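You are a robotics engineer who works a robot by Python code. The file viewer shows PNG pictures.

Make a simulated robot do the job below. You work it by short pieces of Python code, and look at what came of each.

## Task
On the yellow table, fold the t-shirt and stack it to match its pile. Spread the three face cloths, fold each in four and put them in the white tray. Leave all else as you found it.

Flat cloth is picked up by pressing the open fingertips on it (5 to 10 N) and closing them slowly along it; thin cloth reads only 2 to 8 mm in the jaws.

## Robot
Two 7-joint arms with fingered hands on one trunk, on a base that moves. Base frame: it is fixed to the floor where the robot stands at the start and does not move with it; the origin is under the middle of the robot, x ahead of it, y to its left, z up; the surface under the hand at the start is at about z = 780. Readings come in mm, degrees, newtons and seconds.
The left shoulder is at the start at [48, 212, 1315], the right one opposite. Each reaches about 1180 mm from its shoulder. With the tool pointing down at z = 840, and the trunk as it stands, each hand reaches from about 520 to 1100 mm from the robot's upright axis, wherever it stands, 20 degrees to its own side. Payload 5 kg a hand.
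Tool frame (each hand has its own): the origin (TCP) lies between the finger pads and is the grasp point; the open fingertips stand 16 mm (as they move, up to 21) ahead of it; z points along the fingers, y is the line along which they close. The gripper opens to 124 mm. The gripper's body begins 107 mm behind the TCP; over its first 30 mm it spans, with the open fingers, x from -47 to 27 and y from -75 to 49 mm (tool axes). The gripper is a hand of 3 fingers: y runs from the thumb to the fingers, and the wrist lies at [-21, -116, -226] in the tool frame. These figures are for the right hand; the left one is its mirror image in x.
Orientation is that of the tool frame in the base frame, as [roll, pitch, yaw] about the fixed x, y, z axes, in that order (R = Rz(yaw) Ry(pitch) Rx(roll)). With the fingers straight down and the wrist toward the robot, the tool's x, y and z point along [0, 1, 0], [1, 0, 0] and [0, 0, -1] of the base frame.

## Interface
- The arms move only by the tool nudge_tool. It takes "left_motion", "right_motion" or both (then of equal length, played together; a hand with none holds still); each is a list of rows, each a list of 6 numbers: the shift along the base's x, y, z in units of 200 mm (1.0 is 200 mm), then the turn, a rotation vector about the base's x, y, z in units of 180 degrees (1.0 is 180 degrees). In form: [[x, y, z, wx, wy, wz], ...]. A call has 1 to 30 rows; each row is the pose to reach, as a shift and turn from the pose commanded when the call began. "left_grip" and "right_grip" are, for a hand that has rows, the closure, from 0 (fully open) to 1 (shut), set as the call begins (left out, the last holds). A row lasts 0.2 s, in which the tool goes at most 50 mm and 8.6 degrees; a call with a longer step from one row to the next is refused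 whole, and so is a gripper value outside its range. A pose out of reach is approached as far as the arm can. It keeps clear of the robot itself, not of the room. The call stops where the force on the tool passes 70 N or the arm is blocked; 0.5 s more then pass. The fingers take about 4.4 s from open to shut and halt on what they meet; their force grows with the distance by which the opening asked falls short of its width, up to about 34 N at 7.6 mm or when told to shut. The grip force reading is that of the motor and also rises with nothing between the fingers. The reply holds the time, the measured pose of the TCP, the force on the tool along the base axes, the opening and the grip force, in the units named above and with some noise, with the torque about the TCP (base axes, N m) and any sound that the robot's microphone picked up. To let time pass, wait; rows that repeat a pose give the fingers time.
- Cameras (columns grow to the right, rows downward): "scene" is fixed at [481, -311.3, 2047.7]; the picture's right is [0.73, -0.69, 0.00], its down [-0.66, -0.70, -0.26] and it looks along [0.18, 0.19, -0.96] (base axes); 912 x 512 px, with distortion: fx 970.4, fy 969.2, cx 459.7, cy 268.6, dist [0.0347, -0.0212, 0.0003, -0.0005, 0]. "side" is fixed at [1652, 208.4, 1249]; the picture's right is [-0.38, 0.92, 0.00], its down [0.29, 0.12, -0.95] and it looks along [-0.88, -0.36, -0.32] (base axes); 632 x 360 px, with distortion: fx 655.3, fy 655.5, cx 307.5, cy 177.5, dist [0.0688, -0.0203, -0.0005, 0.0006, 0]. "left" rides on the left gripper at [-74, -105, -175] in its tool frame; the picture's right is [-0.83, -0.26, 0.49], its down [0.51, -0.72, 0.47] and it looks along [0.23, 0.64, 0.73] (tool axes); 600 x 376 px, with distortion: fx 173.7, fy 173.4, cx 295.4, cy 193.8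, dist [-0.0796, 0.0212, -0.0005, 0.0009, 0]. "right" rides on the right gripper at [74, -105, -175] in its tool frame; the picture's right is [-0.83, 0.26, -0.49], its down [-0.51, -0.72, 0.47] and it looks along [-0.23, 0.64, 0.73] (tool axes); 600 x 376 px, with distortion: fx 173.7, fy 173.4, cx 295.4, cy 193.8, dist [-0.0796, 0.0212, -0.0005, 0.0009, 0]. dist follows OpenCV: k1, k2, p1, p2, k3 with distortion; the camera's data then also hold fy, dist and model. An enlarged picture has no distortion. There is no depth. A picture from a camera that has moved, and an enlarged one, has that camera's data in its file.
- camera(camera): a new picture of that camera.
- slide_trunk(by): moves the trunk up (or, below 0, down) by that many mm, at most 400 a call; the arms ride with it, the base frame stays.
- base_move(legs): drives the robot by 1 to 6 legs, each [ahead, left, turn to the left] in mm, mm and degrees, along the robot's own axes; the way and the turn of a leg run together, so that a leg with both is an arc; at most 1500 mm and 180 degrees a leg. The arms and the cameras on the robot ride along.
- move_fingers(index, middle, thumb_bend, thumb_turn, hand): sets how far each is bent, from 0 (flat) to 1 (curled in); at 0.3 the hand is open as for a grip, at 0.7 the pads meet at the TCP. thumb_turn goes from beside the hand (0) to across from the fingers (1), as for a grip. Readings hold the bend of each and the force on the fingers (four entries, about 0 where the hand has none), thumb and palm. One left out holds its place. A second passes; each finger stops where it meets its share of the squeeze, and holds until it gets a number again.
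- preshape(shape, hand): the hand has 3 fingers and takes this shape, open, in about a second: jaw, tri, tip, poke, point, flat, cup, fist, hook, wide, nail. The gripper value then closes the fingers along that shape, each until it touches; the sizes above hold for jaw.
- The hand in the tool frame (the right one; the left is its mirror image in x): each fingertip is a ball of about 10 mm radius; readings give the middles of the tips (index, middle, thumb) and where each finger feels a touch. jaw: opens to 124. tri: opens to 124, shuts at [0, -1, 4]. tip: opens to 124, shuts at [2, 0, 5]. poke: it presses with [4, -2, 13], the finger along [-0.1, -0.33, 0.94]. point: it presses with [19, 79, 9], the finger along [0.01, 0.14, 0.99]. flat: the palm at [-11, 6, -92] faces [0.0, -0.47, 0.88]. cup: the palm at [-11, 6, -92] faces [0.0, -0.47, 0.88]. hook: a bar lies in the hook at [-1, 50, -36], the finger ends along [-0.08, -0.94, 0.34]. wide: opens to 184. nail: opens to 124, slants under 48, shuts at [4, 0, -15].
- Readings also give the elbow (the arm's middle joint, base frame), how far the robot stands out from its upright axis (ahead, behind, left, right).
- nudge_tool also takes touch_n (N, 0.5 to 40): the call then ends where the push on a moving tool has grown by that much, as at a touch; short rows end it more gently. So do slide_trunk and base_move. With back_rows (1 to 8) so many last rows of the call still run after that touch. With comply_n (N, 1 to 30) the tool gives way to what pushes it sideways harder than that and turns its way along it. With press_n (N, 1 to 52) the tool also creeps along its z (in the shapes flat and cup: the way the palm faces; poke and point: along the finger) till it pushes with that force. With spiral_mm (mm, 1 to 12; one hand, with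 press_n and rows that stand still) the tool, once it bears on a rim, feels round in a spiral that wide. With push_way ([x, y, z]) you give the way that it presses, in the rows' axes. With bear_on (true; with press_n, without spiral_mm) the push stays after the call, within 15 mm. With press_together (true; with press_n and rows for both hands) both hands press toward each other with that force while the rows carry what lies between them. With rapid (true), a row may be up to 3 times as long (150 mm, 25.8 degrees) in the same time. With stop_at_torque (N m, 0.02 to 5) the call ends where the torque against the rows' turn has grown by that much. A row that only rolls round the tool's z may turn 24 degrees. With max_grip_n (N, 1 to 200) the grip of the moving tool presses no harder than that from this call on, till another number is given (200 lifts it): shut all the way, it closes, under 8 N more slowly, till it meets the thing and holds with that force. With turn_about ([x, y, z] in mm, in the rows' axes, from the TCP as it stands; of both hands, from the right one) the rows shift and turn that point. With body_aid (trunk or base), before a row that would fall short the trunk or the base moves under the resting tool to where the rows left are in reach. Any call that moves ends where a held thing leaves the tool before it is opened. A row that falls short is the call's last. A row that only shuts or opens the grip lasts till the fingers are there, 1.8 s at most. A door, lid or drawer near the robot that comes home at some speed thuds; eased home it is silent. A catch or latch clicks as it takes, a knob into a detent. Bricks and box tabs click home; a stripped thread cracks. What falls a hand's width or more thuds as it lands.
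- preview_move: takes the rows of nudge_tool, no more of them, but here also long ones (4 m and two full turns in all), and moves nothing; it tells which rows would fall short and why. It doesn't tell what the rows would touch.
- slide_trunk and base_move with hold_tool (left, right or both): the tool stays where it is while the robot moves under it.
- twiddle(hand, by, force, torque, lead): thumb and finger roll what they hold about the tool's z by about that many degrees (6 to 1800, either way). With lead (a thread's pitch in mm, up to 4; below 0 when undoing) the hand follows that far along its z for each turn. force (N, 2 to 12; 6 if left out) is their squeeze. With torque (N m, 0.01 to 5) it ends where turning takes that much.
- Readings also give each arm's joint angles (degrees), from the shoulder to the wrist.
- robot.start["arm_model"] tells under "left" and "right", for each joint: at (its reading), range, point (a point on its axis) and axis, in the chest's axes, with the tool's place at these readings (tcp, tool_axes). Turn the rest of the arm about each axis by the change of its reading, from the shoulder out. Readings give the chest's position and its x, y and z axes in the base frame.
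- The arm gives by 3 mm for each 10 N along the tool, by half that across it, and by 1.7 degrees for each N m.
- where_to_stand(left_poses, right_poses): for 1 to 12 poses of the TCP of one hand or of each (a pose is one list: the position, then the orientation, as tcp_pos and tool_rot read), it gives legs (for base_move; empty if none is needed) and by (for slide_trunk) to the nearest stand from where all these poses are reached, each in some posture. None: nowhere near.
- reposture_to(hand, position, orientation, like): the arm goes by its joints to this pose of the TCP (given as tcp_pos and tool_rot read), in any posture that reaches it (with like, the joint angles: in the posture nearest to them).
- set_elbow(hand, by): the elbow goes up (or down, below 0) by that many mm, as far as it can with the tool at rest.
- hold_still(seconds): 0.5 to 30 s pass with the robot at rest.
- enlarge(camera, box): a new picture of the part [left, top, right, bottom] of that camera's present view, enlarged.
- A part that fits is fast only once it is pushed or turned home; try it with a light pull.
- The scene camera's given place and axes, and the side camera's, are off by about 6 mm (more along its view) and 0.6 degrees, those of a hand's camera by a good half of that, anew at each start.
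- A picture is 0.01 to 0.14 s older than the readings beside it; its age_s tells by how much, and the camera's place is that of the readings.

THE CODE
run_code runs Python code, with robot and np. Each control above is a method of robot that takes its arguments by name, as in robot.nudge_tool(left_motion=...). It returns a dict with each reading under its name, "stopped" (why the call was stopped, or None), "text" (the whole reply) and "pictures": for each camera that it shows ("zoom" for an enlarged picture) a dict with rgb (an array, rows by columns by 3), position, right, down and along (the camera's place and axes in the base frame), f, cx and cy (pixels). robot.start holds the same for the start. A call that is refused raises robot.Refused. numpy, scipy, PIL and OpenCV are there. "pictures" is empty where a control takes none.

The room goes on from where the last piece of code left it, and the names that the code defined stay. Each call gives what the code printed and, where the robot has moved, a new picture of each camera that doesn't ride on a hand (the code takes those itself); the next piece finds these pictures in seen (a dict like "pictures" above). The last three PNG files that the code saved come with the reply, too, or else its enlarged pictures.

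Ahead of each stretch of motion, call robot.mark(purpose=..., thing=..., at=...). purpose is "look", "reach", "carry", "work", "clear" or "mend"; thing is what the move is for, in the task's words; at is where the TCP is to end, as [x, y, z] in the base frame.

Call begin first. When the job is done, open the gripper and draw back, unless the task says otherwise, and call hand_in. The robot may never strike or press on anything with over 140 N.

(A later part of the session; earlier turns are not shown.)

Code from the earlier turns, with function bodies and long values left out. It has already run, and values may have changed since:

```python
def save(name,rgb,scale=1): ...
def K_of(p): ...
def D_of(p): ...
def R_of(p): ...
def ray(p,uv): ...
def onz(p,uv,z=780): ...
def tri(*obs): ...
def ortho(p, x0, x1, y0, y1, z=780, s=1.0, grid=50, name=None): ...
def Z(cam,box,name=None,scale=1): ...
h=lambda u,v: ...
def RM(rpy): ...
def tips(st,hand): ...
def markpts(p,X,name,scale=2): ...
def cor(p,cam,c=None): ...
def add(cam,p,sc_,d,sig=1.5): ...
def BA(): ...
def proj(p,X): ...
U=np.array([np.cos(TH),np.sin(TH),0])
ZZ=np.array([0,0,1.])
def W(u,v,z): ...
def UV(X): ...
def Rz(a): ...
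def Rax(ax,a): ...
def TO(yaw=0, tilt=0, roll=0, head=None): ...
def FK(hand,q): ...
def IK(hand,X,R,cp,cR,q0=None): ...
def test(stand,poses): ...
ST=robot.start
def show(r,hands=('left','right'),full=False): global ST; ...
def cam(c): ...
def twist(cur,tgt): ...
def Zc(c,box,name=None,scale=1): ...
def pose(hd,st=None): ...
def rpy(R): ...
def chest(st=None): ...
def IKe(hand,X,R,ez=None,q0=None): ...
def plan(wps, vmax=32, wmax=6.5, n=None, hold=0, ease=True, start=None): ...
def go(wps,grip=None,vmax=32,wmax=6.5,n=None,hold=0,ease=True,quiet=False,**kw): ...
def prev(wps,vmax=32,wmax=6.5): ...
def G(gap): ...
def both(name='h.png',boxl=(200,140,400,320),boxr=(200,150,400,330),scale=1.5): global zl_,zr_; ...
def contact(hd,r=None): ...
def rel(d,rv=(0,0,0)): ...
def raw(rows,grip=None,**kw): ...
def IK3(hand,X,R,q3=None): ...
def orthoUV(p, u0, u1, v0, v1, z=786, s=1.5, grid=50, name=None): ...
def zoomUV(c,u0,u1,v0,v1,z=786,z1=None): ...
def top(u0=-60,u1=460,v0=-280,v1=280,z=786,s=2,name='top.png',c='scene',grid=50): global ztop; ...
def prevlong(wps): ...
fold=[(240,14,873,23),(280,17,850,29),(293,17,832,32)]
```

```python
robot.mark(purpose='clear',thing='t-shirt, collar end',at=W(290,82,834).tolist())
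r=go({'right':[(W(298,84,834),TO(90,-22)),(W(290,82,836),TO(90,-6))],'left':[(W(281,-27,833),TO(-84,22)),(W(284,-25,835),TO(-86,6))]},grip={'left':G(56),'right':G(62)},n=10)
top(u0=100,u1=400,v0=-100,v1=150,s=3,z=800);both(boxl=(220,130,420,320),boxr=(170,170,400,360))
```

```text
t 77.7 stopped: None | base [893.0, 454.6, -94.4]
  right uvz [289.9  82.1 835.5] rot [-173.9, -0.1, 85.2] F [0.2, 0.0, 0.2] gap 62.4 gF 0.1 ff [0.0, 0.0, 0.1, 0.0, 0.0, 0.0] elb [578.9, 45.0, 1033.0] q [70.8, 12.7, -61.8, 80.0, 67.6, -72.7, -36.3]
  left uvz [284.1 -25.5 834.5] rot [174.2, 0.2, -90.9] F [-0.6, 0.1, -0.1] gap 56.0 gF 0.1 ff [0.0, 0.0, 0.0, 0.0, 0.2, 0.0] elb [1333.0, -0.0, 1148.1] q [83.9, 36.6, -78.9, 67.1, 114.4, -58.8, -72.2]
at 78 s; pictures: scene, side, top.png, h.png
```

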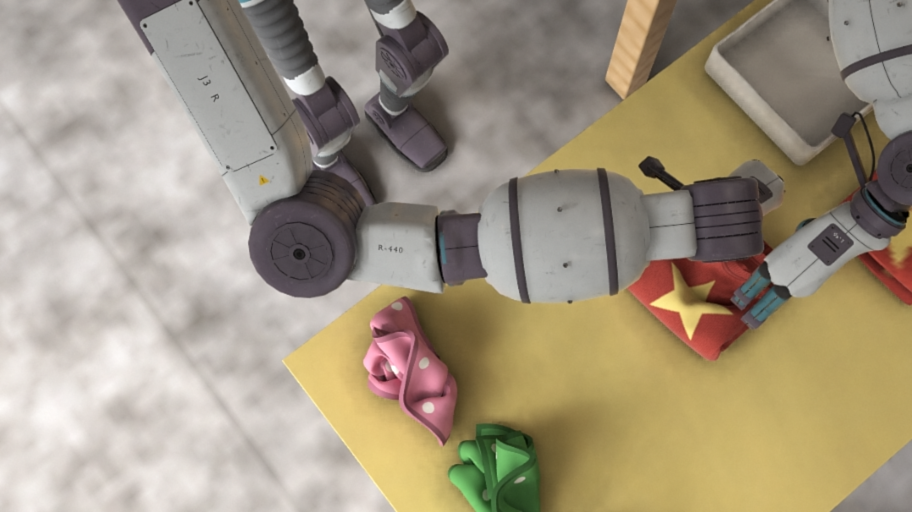

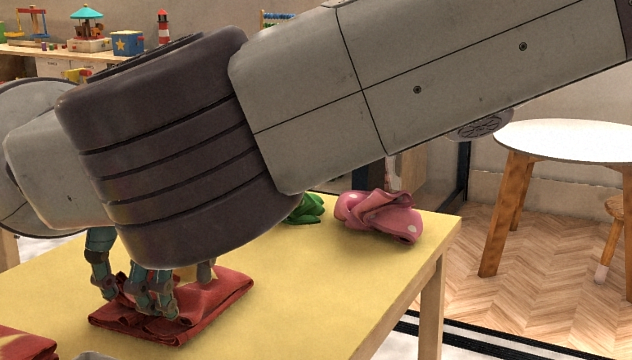

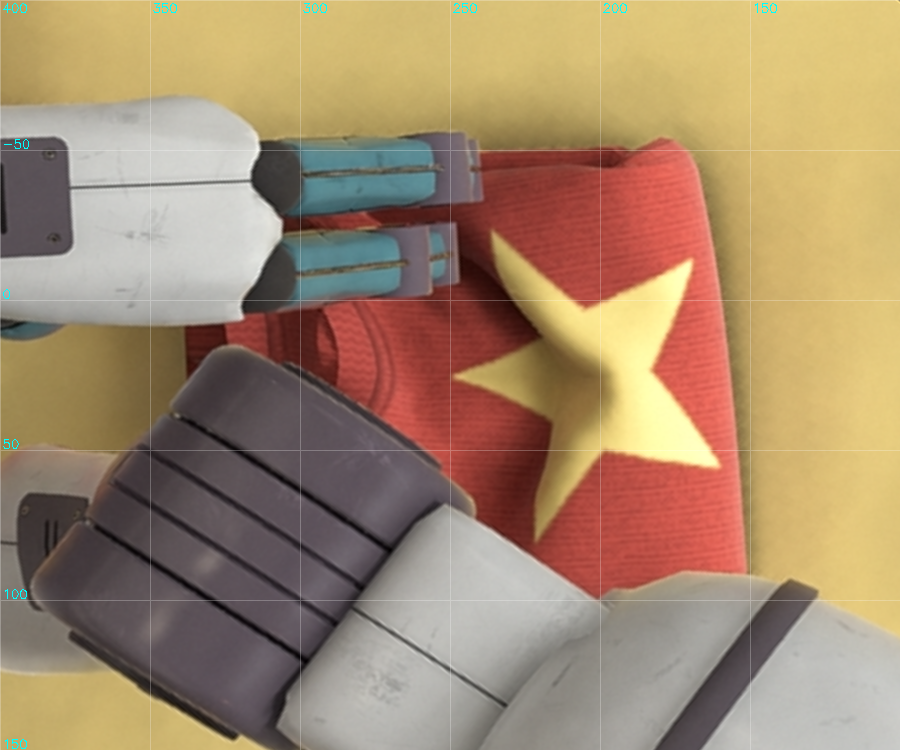

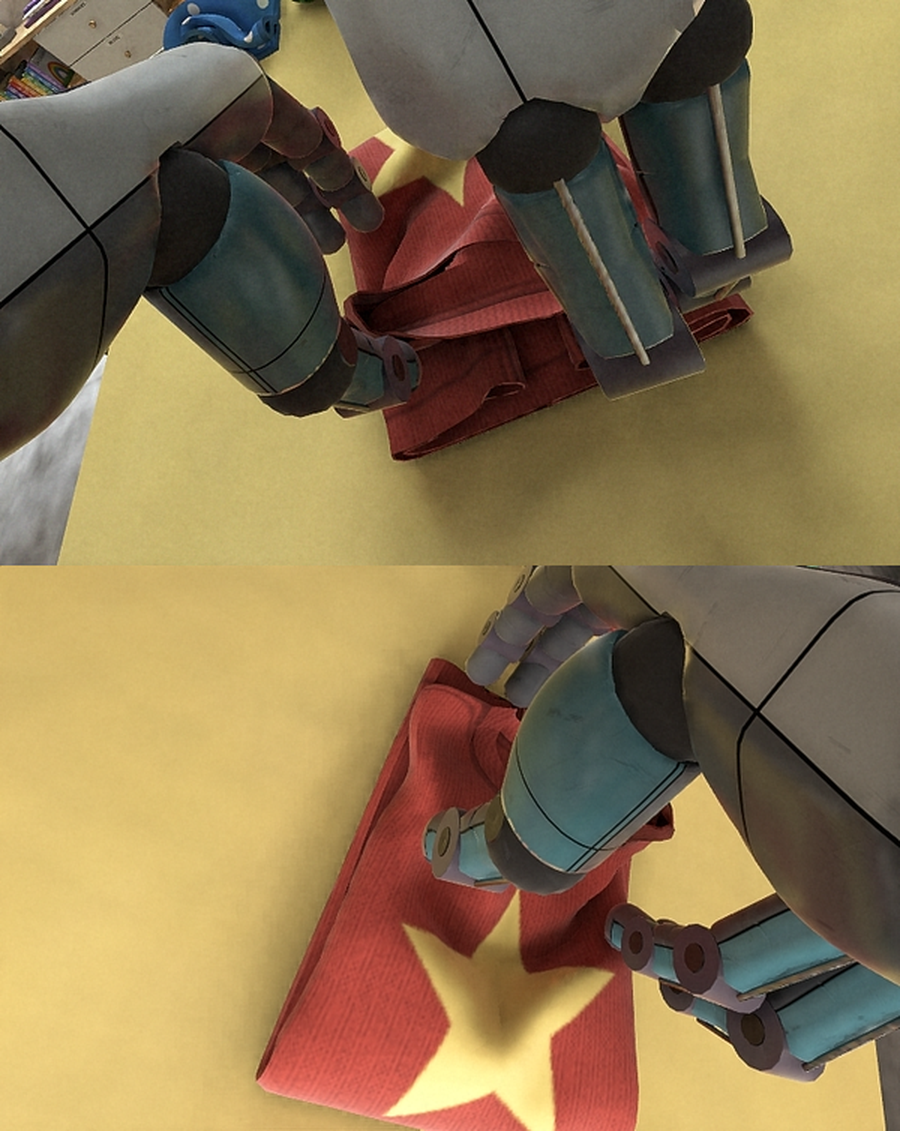

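```python
pile=[(1120,-335),(1112,-488),(1293,-343),(1285,-502)]
print([UV([x,y,820]).round(0) for x,y in pile])
for yaw,t in ((-90,0),(-90,-15),(-80,0),(-70,0),(-90,15)):
    print(yaw,t);IK3('left',W(585,-80,845),TO(yaw,t));IK3('left',W(460,-80,1010),TO(yaw,t))
for u,v,z,yaw,t in ((585,-80,845,-90,0),):
    print(robot.where_to_stand(left_poses=[W(u,v,z).tolist()+rpy(TO(yaw,t)),W(450,-80,1010).tolist()+rpy(TO(yaw,t))])['text'])
prevlong({'left':[(W(315,28,805),TO(-90,0)),(W(300,28,990),TO(-90,0)),(W(450,-80,1020),TO(-90,0)),(W(540,-80,930),TO(-90,0)),(W(585,-80,845),TO(-90,0))],'right':[(W(100,150,900),TO(40,0))]*5})
```

```text
[array([424.,   1., 820.]), array([ 429., -152.,  820.]), array([597.,   8., 820.]), array([ 602., -151.,  820.])]
-90 0
left  err 2.2 q [  92.   26.  -79.    9.  119.  -88. -114.] elbow [ 531.  295. 1188.] bulge [ 629.   67. 1120.] wrist [ 699.  -98. 1071.]
left  err 0.0 q [ 99.  40. -79.  53. 118. -82. -81.] elbow [ 631.  338. 1251.] bulge [ 599.   83. 1242.] wrist [ 576. -101. 1235.]
-90 -15
left  err 0.0 q [ 91.  35. -79.  35. 103. -79. -95.] elbow [ 596.  329. 1191.] bulge [ 621.   79. 1134.] wrist [ 639. -101. 1093.]
left  err 0.0 q [100.  38. -79.  58. 102. -84. -73.] elbow [ 620.  329. 1258.] bulge [ 558.   79. 1258.] wrist [ 514. -101. 1258.]
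-80 0
left  err 0.0 q [ 89.  36. -79.  29. 121. -78. -98.] elbow [ 604.  336. 1184.] bulge [ 661.   94. 1118.] wrist [ 703.  -81. 1070.]
left  err 0.0 q [ 98.  43. -79.  59. 116. -75. -71.] elbow [ 653.  356. 1250.] bulge [ 609.  102. 1242.] wrist [ 578.  -81. 1235.]
-70 0
left  err 0.0 q [ 88.  42. -79.  39. 121. -69. -85.] elbow [ 641.  364. 1183.] bulge [ 676.  118. 1118.] wrist [ 701.  -60. 1070.]
left  err 0.0 q [ 98.  46. -79.  65. 113. -68. -60.] elbow [ 671.  372. 1249.] bulge [ 616.  121. 1241.] wrist [ 576.  -60. 1235.]
-90 15
left  err 22.4 q [  90.   29.  -79.    9.  133.  -91. -118.] elbow [ 552.  309. 1175.] bulge [ 662.   89. 1099.] wrist [ 741.  -70. 1045.]
left  err 0.0 q [ 97.  40. -79.  46. 133. -84. -91.] elbow [ 630.  340. 1237.] bulge [ 630.   84. 1214.] wrist [ 630. -101. 1198.]
legs: [[150.0, 75.0, 0.0]]
by: -100.0
left hand would fall short: row 5 (row 5: the arm is stretched; short by 7.0 mm and 0.0 degrees; the last pose is in reach with the trunk moved by -50.0 mm; with body_aid the robot looks for a place from which the rows are in reach)
left fingertips at the last pose, as now bent (base frame): [[1236.0, -417.0, 840.0], [1234.0, -442.0, 840.0], [1312.0, -433.0, 841.0]]
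right fingertips at the last pose, as now bent (base frame): [[841.0, -188.0, 895.0], [821.0, -201.0, 896.0], [787.0, -124.0, 897.0]]
at 78 s; pictures: scene, side
```

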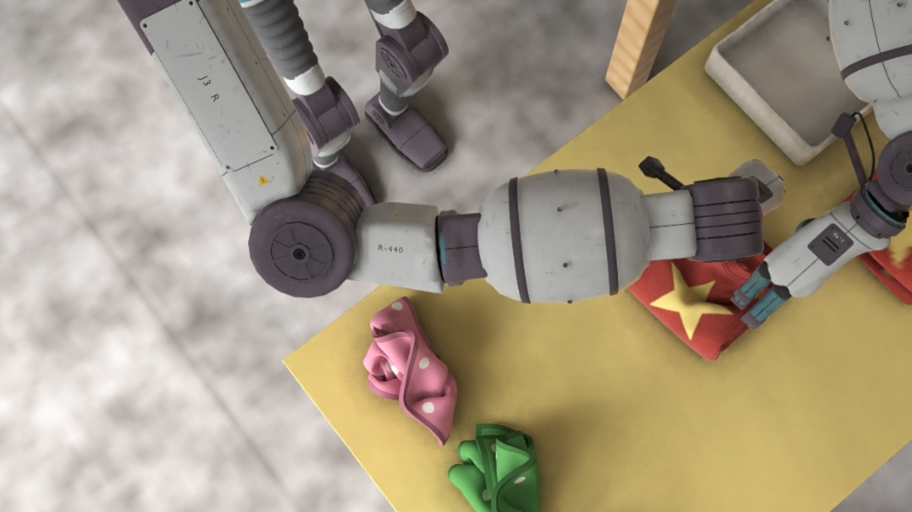

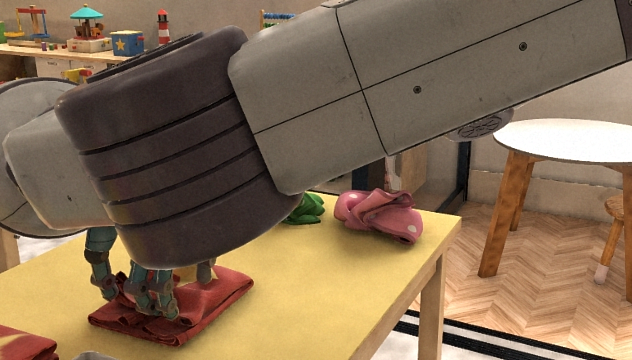

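```python
robot.mark(purpose='reach',thing='folded t-shirt, collar end',at=W(312,28,805).tolist())
r=go({'right':[(W(270,100,880),TO(80,-4)),(W(150,190,925),TO(45,0)),(W(20,260,950),TO(15,0))],'left':[(W(290,-22,852),TO(-88,4)),(W(304,8,856),TO(-89,3)),(W(312,27,848),TO(-88,3))]},grip={'left':G(58),'right':G(62)})
top(u0=100,u1=400,v0=-100,v1=150,s=3,z=805);Z('side',[60,240,280,360],'z1.png',1.5);both(boxl=(220,110,450,330),boxr=(0,0,300,300))
```

```text
t 81.1 stopped: None | base [893.0, 454.6, -94.4]
  right uvz [ 20.7 260.6 950.3] rot [179.7, -0.3, 9.9] F [-0.3, -0.4, -0.2] gap 62.4 gF 0.0 ff [0.0, 0.0, 0.0, 0.0, 0.0, 0.1] elb [336.8, 271.0, 1017.9] q [45.2, 47.1, -42.9, 140.9, 28.5, -89.6, 49.2]
  left uvz [311.8  27.1 848.2] rot [176.6, -0.2, -93.0] F [-0.6, 0.0, -0.1] gap 57.6 gF 0.1 ff [0.1, 0.0, 0.0, 0.0, 0.0, 0.0] elb [1385.0, 27.9, 1165.1] q [84.3, 44.0, -80.8, 78.8, 111.9, -57.9, -68.5]
at 81 s; pictures: scene, side, top.png, z1.png, h.png
```

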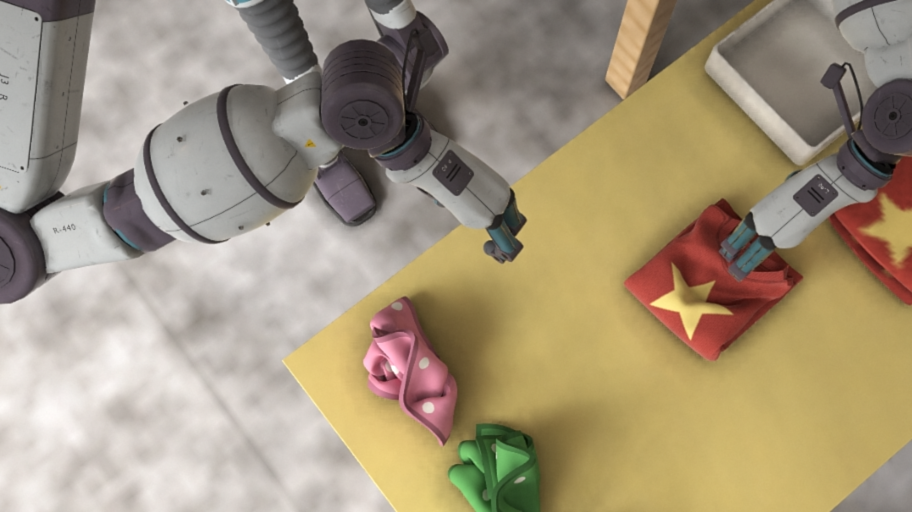

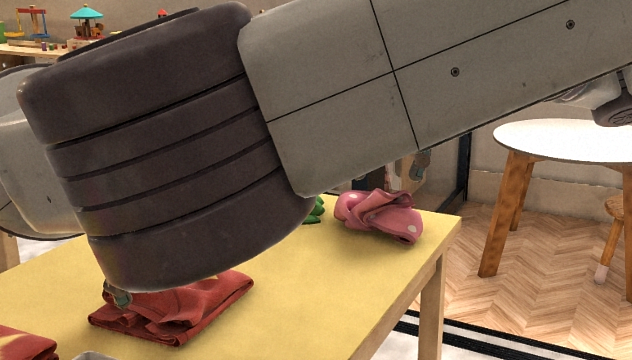

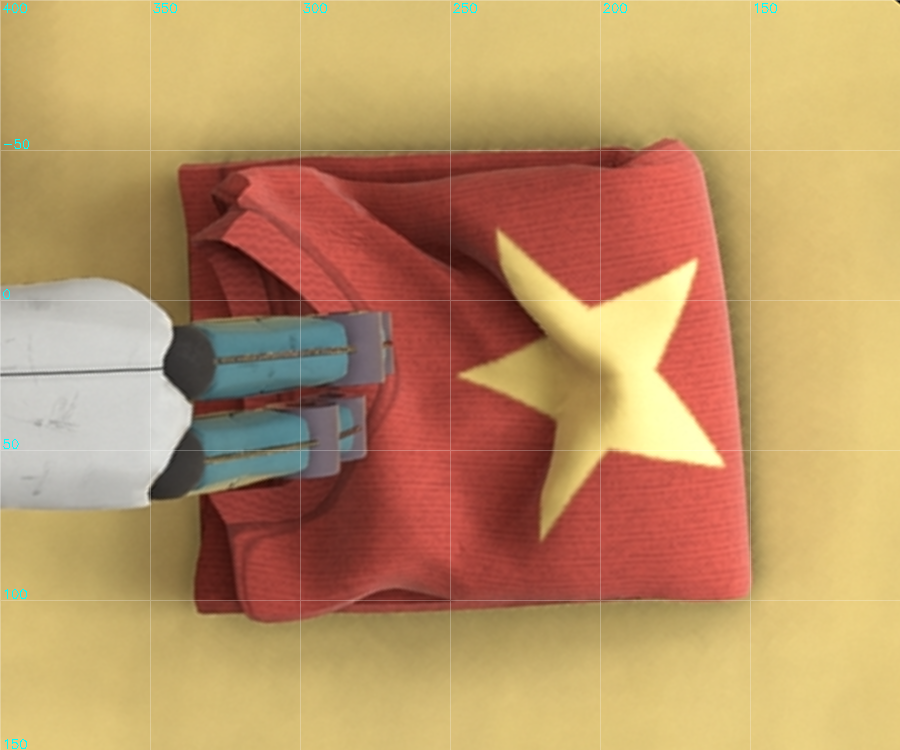

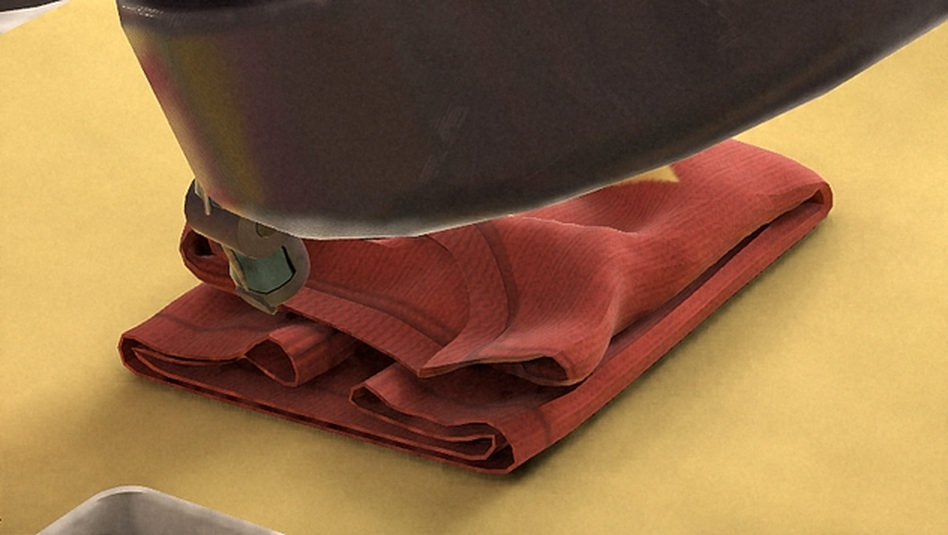

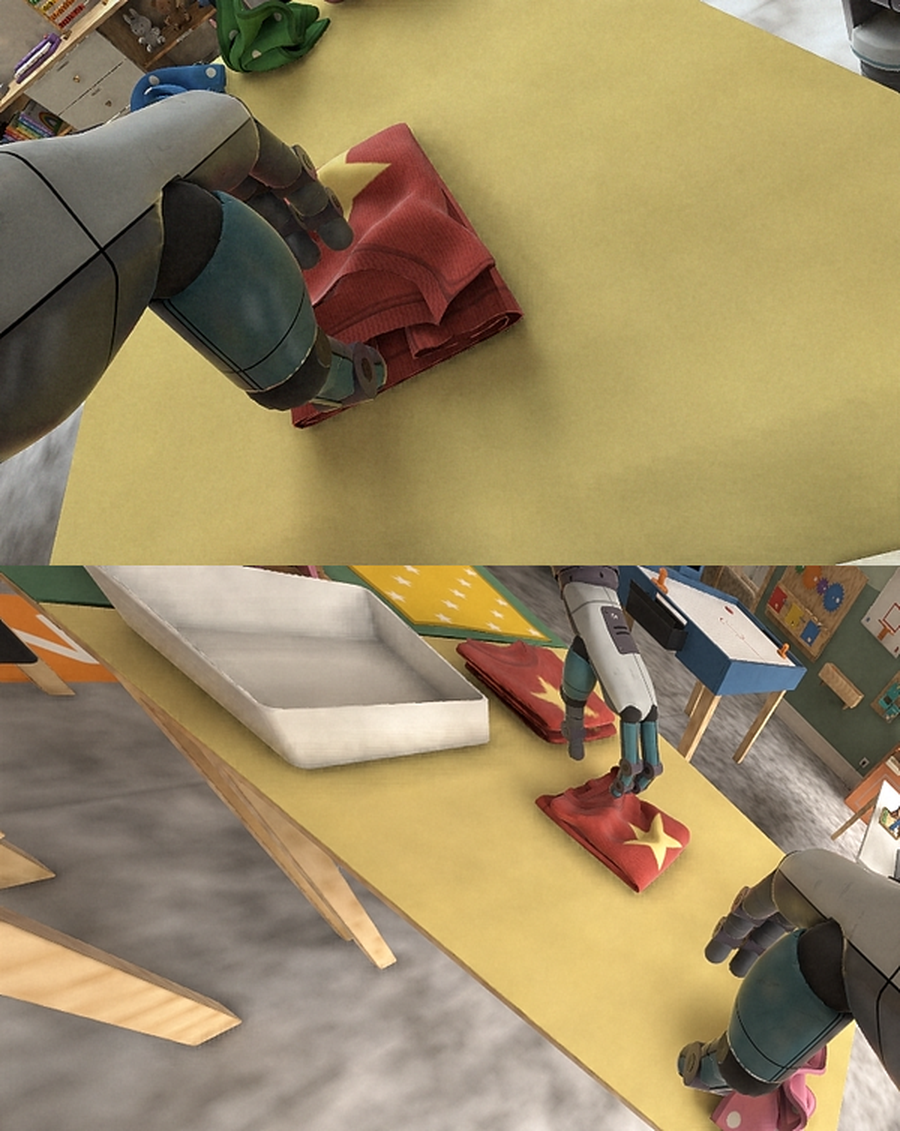

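```python
r=go({'left':[(W(312.5,28,809),TO(-88,5))]},n=4,hold=5,press_n=8)
print(contact('left'),UV(tips(ST,'left')))
zl_=Zc('left',(230,150,400,300),'z1.png',1.5)
```

```text
t 83.3 stopped: None | base [893.0, 454.6, -94.4]
  left uvz [311.6  28.  802. ] rot [174.9, -0.1, -93.0] F [0.2, 0.1, 7.8] gap 58.0 gF 0.1 ff [0.0, 0.0, 0.1, 0.0, 1.3, 0.0] elb [1373.0, 33.0, 1135.1] q [79.7, 42.2, -78.7, 74.6, 112.8, -56.8, -73.5]
[ -9. -10.] [[272.5  35.2 800.5]
 [273.4  10.2 800. ]
 [350.6  29.3 794. ]]
at 83 s; pictures: scene, side, z1.png
```

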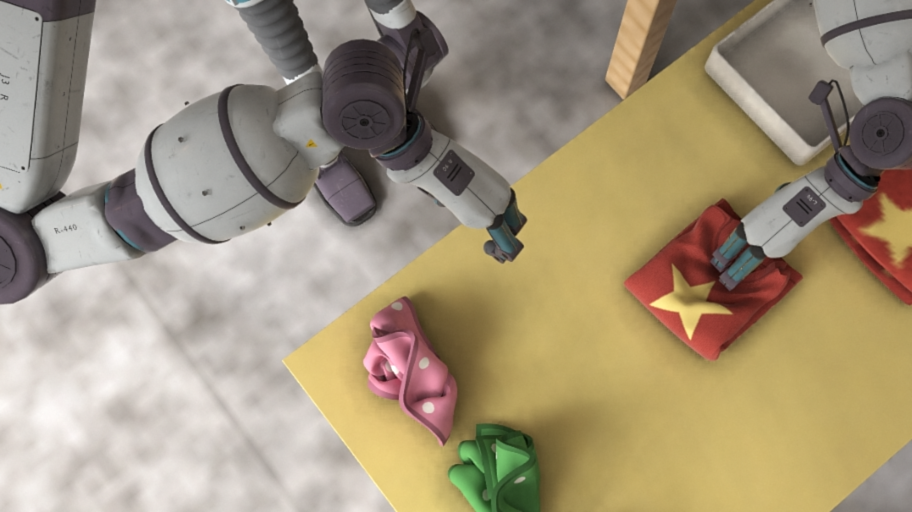

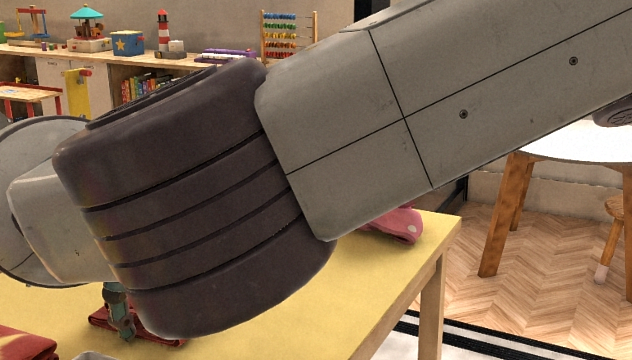

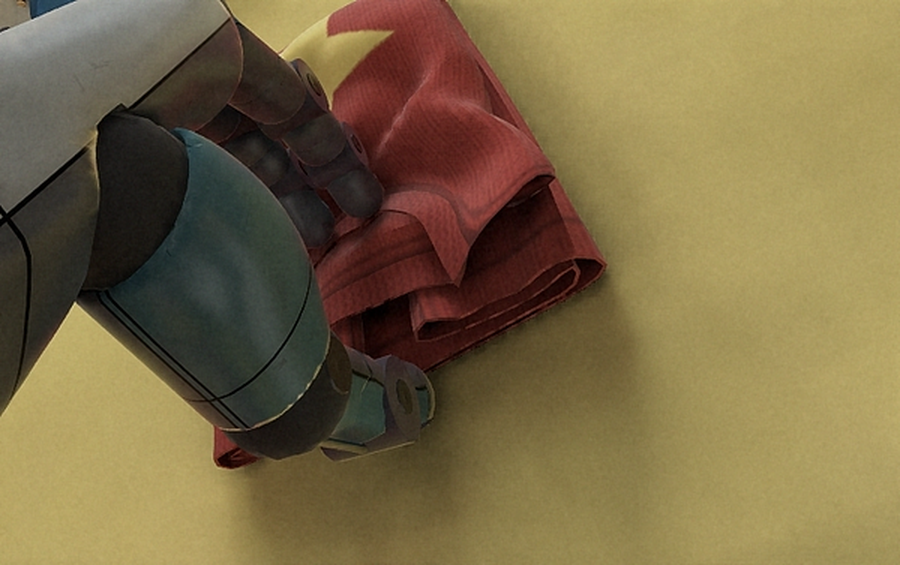

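```python
robot.mark(purpose='carry',thing='folded t-shirt to its pile',at=W(572,-71,845).tolist())
def tiltrv(hd,dt): return -dt*pose(hd)[1][:,0]
rows=[]
for i in range(1,14):
    d=max(26,78-5.6*i);dt=np.degrees(np.arcsin(7/d))-5.1
    rows.append(rel(-U*22*min(1,i/10.5)-ZZ*0.7,tiltrv('left',dt)))
r=raw({'left':rows},grip={'left':1},press_n=8)
print(contact('left'),UV(tips(ST,'left')))
zl_=Zc('left',(240,150,410,300),'z1.png',1.5)
X,R=pose('left');u,v,z=UV(X)
r=go({'left':[(W(u+4,v,z+22),TO(-88,13)),(W(u+8,v,z+55),TO(-88,10))]},vmax=14)
zl_=Zc('left',(230,140,450,330),'z2.png',1.5);Z('side',[60,240,280,360],'z3.png',1.5);
```

```text
t 86.4 stopped: None | base [893.0, 454.6, -94.4]
  left uvz [290.8  27.3 803.7] rot [164.6, -0.2, -92.6] F [-0.1, -0.1, 7.9] gap 0.0 gF 34.2 ff [0.0, 0.0, 0.1, 0.0, 2.3, 0.0] elb [1369.0, 46.1, 1107.0] q [74.4, 41.3, -72.2, 72.1, 121.0, -57.2, -81.8]
[ 8. -4.] [[285.2  36.2 800.8]
 [284.6  10.5 801. ]
 [304.5  28.  795.6]]
t 88.4 stopped: None | base [893.0, 454.6, -94.4]
  left uvz [297.9  28.2 854.3] rot [170.3, 0.3, -93.4] F [-0.7, 0.1, -0.7] gap 0.0 gF 34.0 ff [0.0, 0.0, 0.0, 0.0, 0.0, 0.0] elb [1383.9, 35.8, 1144.9] q [80.3, 43.6, -75.3, 77.7, 116.0, -58.8, -72.7]
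at 89 s; pictures: scene, side, z1.png, z2.png, z3.png
```

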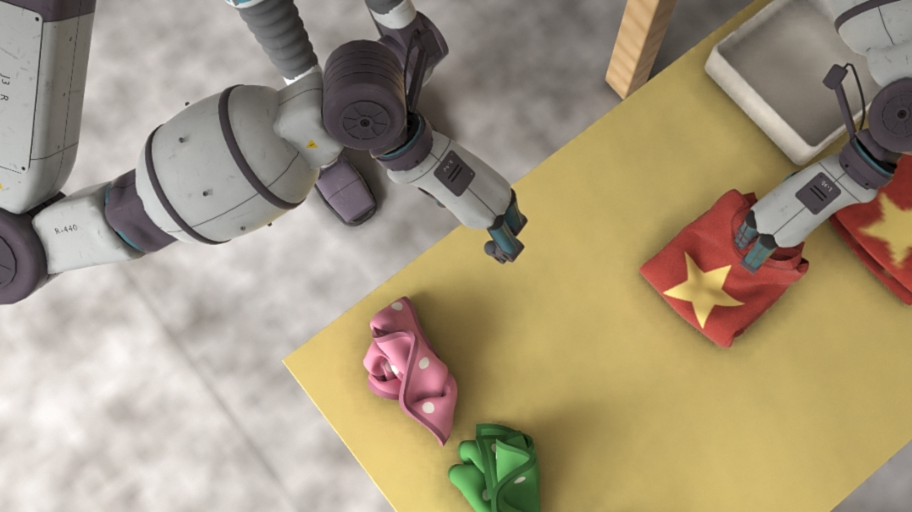

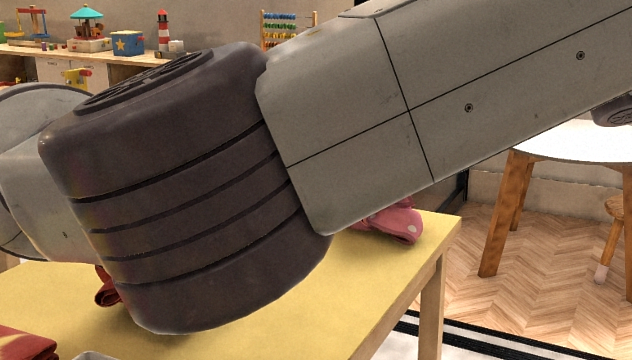

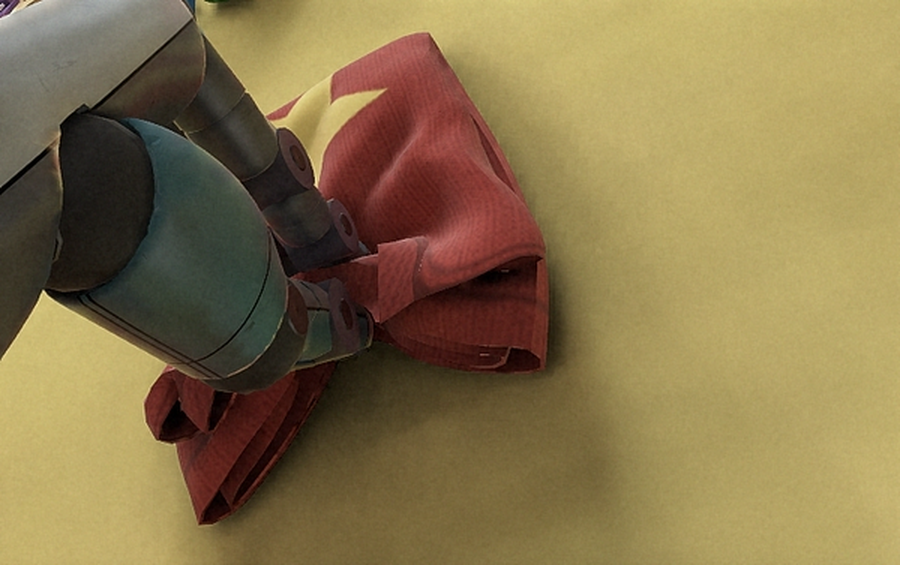

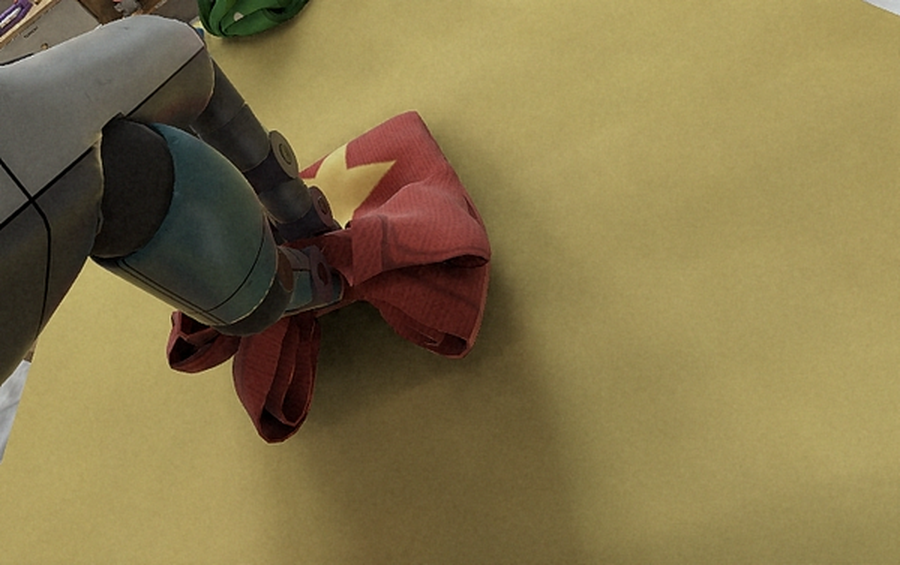

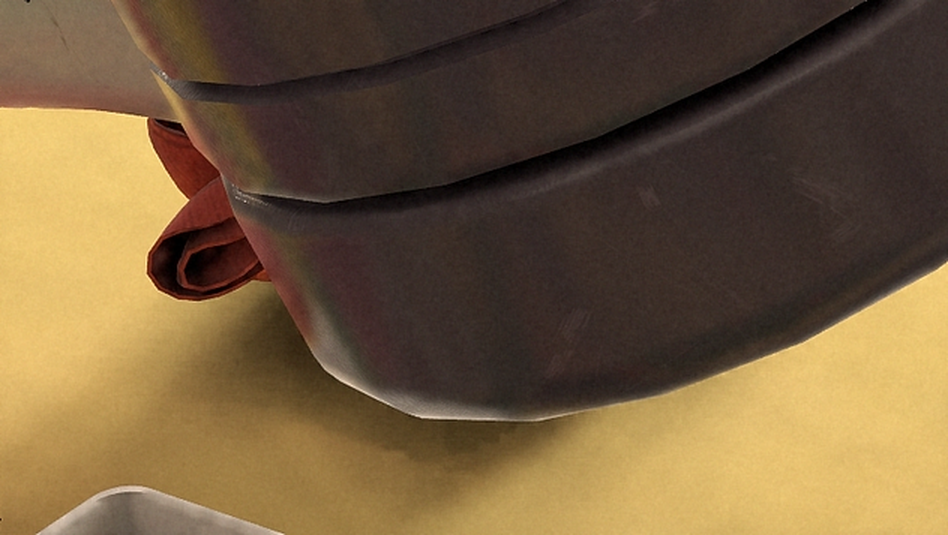

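```python
wp={'left':[(W(318,22,925),TO(-88,10)),(W(370,-10,985),TO(-88,10)),(W(440,-55,998),TO(-88,10)),(W(478,-72,990),TO(-88,10))]}
r=go(wp,vmax=20,hold=2)
zs=Zc('scene',[760,130,912,330],'z1.png',1.3);zl_=Zc('left',(210,130,450,340),'z2.png',1.5);zr_=Zc('right',(110,0,260,110),'z3.png',1.5)
```

```text
t 92.6 stopped: None | base [893.0, 454.6, -94.4]
  left uvz [478.2 -71.7 990.6] rot [169.9, 0.1, -92.8] F [-0.8, 0.3, -0.9] gap 0.0 gF 34.0 ff [0.0, 0.1, 0.0, 0.0, 0.1, 0.0] elb [1368.1, -0.9, 1212.9] q [92.0, 41.5, -69.1, 50.0, 121.3, -83.4, -85.7]
at 94 s; pictures: scene, side, z1.png, z2.png, z3.png
```

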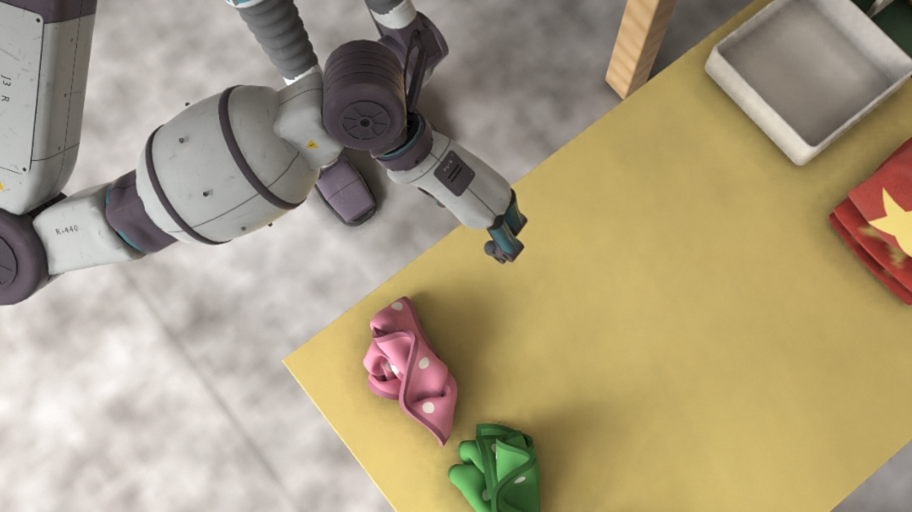

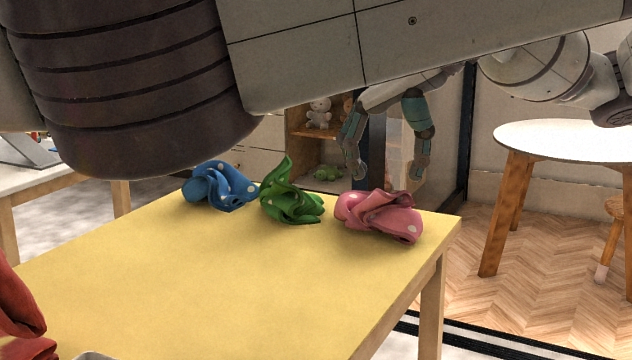

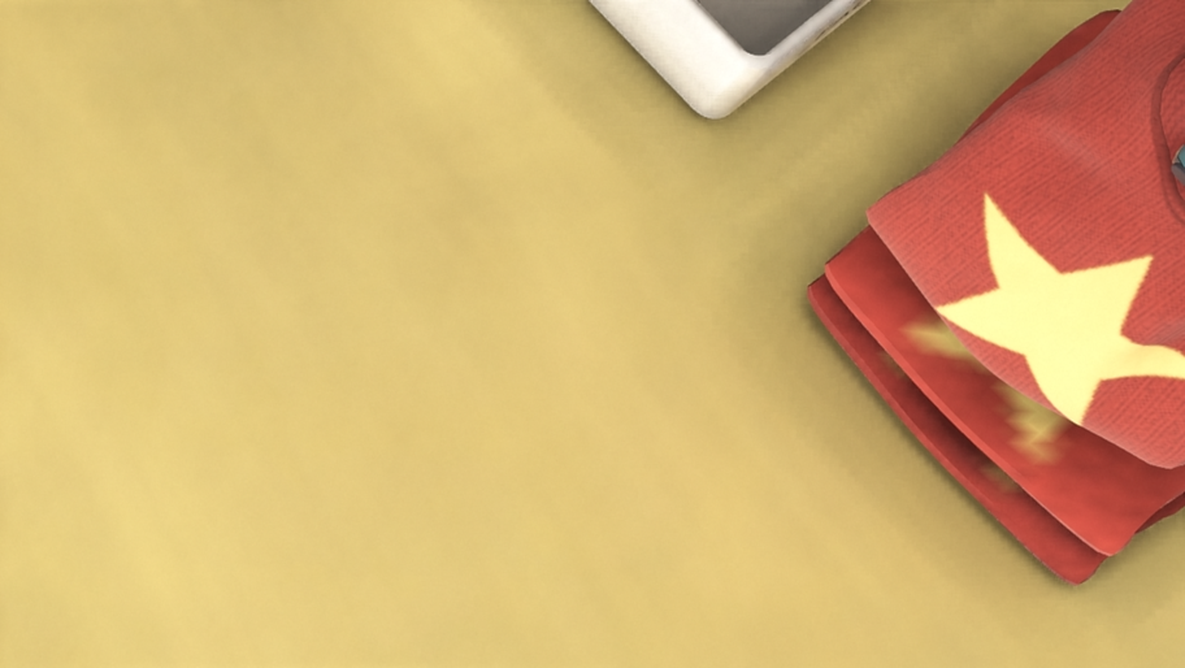

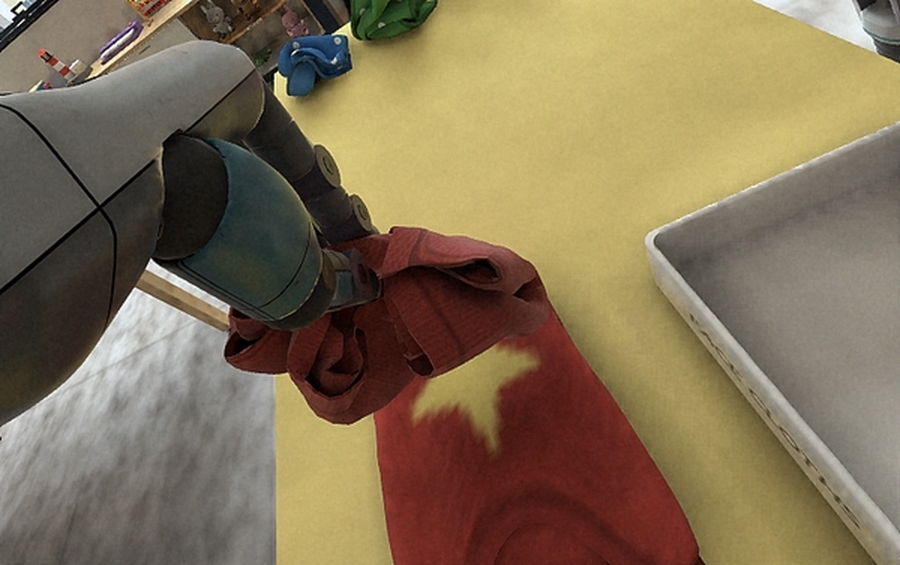

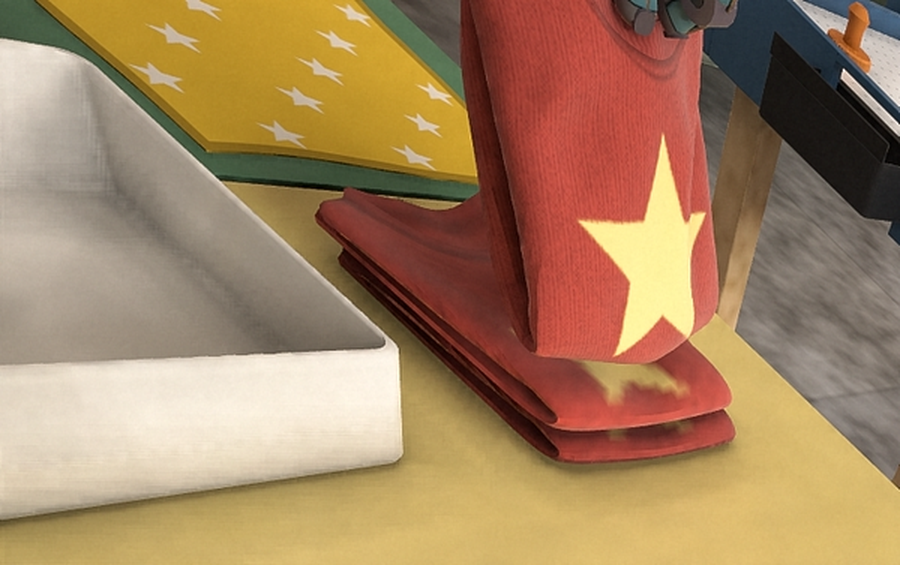

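```python
def T2(*obs):
    X,e=tri(*[(p,((u+.5)/s-.5,(v+.5)/s-.5)) for p,s,(u,v) in obs]);return UV(X).round(0),e
print('near star tip',T2((zs,1.3,(936,311)),(zr_,1.5,(614,356))))
print('far star tip',T2((zs,1.3,(1081,425)),(zr_,1.5,(692,338))))
print('top tip',T2((zs,1.3,(1151,257)),(zr_,1.5,(663,135))))
print('near corner',T2((zs,1.3,(868,213)),(zr_,1.5,(533,350))))
print('far corner',T2((zs,1.3,(1172,467)),(zr_,1.5,(717,312))))
print('pile near corner',T2((zs,1.3,(826,266)),(zr_,1.5,(556,422))))
print('pile far corner',T2((zs,1.3,(1111,555)),(zr_,1.5,(731,400))))
```

```text
near star tip (array([434., -43., 850.]), [0.3, 0.3])
far star tip (array([ 440., -110.,  855.]), [1.6, 1.6])
top tip (array([455., -76., 948.]), [1.0, 1.0])
near corner (array([444.,   3., 848.]), [0.3, 0.3])
far corner (array([ 451., -143.,  863.]), [1.3, 1.3])
pile near corner (array([431.,  -3., 817.]), [0.8, 0.8])
pile far corner (array([ 434., -157.,  814.]), [0.8, 0.8])
at 94 s; pictures: none, as the robot has not moved
```

```python
wp={'left':[(W(470,-77,962),TO(-88,10)),(W(515,-76,938),TO(-88,8)),(W(553,-74,900),TO(-88,3)),(W(564,-72,868),TO(-88,0))]}
prev(wp,vmax=14)
r=go(wp,vmax=14)
zs=Zc('scene',[760,130,912,330],'z1.png',1.3);zl_=Zc('left',(210,130,450,340),'z2.png',1.5);zr_=Zc('right',(110,0,260,110),'z3.png',1.5)
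```

```text
15 rows: every row is in reach
left fingertips at the last pose, as now bent (base frame): [[1250.0, -411.0, 863.0], [1248.0, -437.0, 864.0], [1268.0, -421.0, 864.0]]
t 97.4 stopped: None | base [893.0, 454.6, -94.4]
  left uvz [563.8 -72.8 867.8] rot [179.9, 0.0, -92.8] F [-0.6, 0.0, -0.1] gap 0.0 gF 33.9 ff [0.0, 0.0, 0.1, 0.0, 0.1, 0.1] elb [1332.2, -15.2, 1185.1] q [89.2, 36.5, -73.2, 33.1, 114.7, -83.1, -99.1]
at 97 s; pictures: scene, side, z1.png, z2.png, z3.png
```

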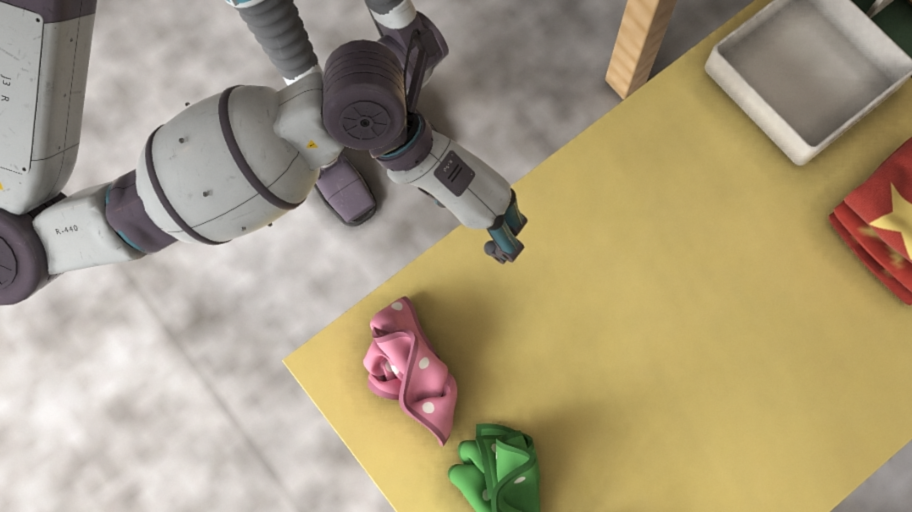

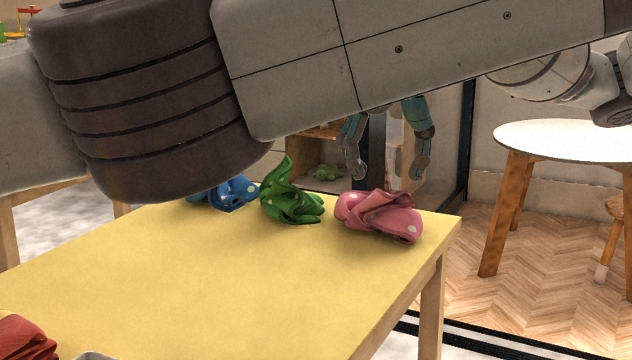

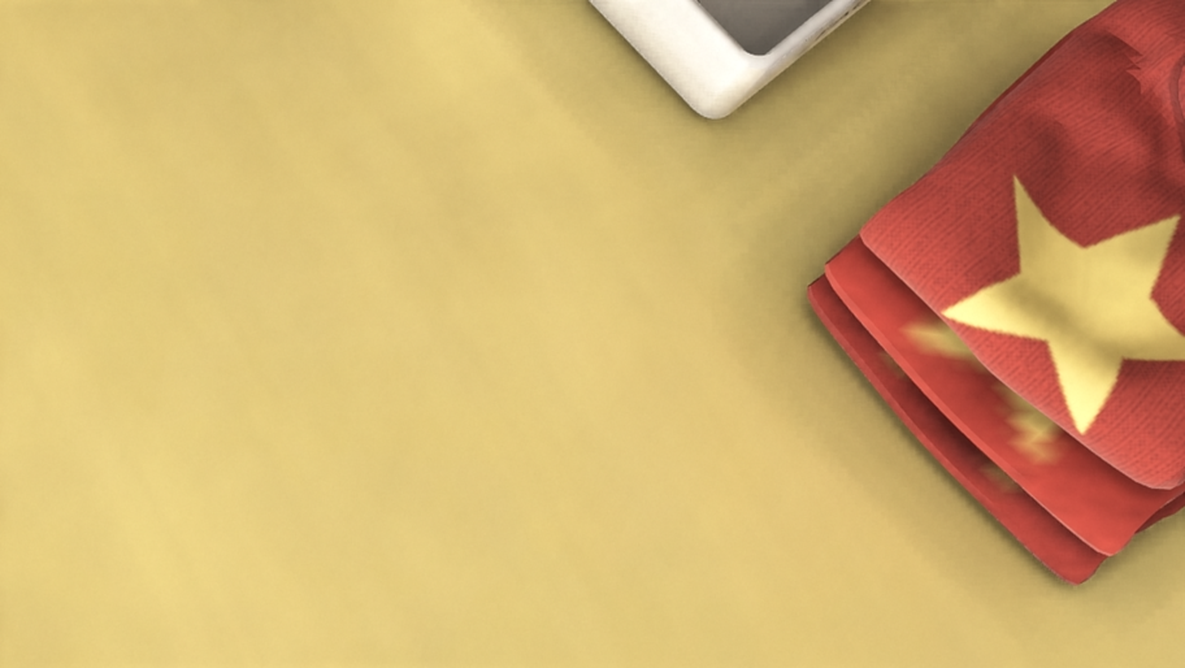

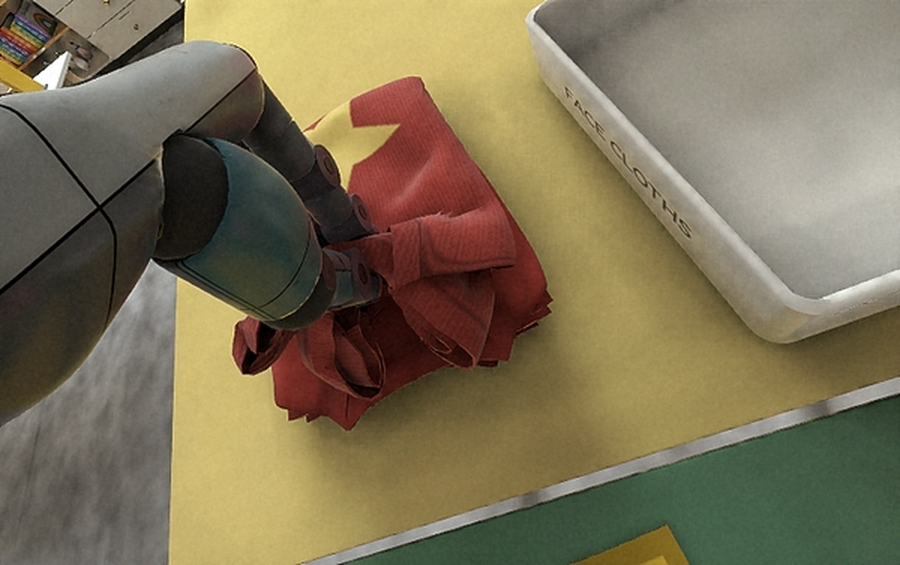

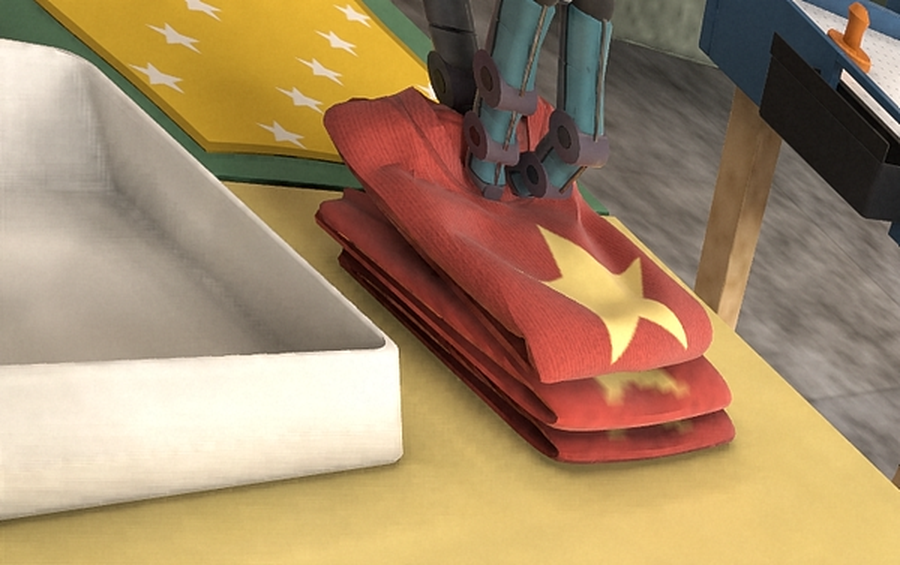

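```python
print('near corner',T2((zs,1.3,(860,237)),(zr_,1.5,(541,378))),'far',T2((zs,1.3,(1165,487)),(zr_,1.5,(711,345))))
r=go({'left':[(W(562,-74,846),TO(-88,0))]},n=4,touch_n=4)
robot.mark(purpose='clear',thing='folded t-shirt on its pile',at=W(560,-70,900).tolist())
X,R=pose('left')
r=raw({'left':[rel(U*1.5*(i+1)+ZZ*0.8*(i+1)) for i in range(9)]},grip={'left':G(56)})
zs=Zc('scene',[760,130,912,330],'z1.png',1.3);zl_=Zc('left',(210,130,450,340),'z2.png',1.5);zr_=Zc('right',(110,0,260,110),'z3.png',1.5)
```

```text
near corner (array([442.,  -2., 834.]), [0.2, 0.2]) far (array([ 455., -149.,  840.]), [2.1, 2.1])
t 99.2 stopped: stopped in row 4 (left hand): the force on the tool changed by as much as was asked; the commanded pose now lies on the row's line, as far along as the tool got | base [893.0, 454.6, -94.4]
  left uvz [562.  -73.3 849.2] rot [180.0, -0.1, -92.9] F [-0.1, 0.0, 3.1] gap 0.0 gF 33.6 ff [0.0, 0.0, 0.0, 0.1, 0.0, 0.0] elb [1318.9, -19.1, 1177.1] q [88.2, 34.8, -72.5, 30.1, 114.1, -82.8, -101.0]
  >> stopped in row 4 (left hand): the force on the tool changed by as much as was asked; the commanded pose now lies on the row's line, as far along as the tool got
t 101.5 stopped: None | base [893.0, 454.6, -94.4]
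  left uvz [575.4 -72.9 856.1] rot [180.0, 0.0, -92.9] F [-0.8, 0.2, 0.1] gap 30.0 gF 2.4 ff [0.0, 0.0, 0.0, 0.0, 0.0, 0.1] elb [1318.0, -22.0, 1181.0] q [88.9, 34.6, -72.1, 27.9, 113.8, -84.3, -102.3]
at 102 s; pictures: scene, side, z1.png, z2.png, z3.png
```

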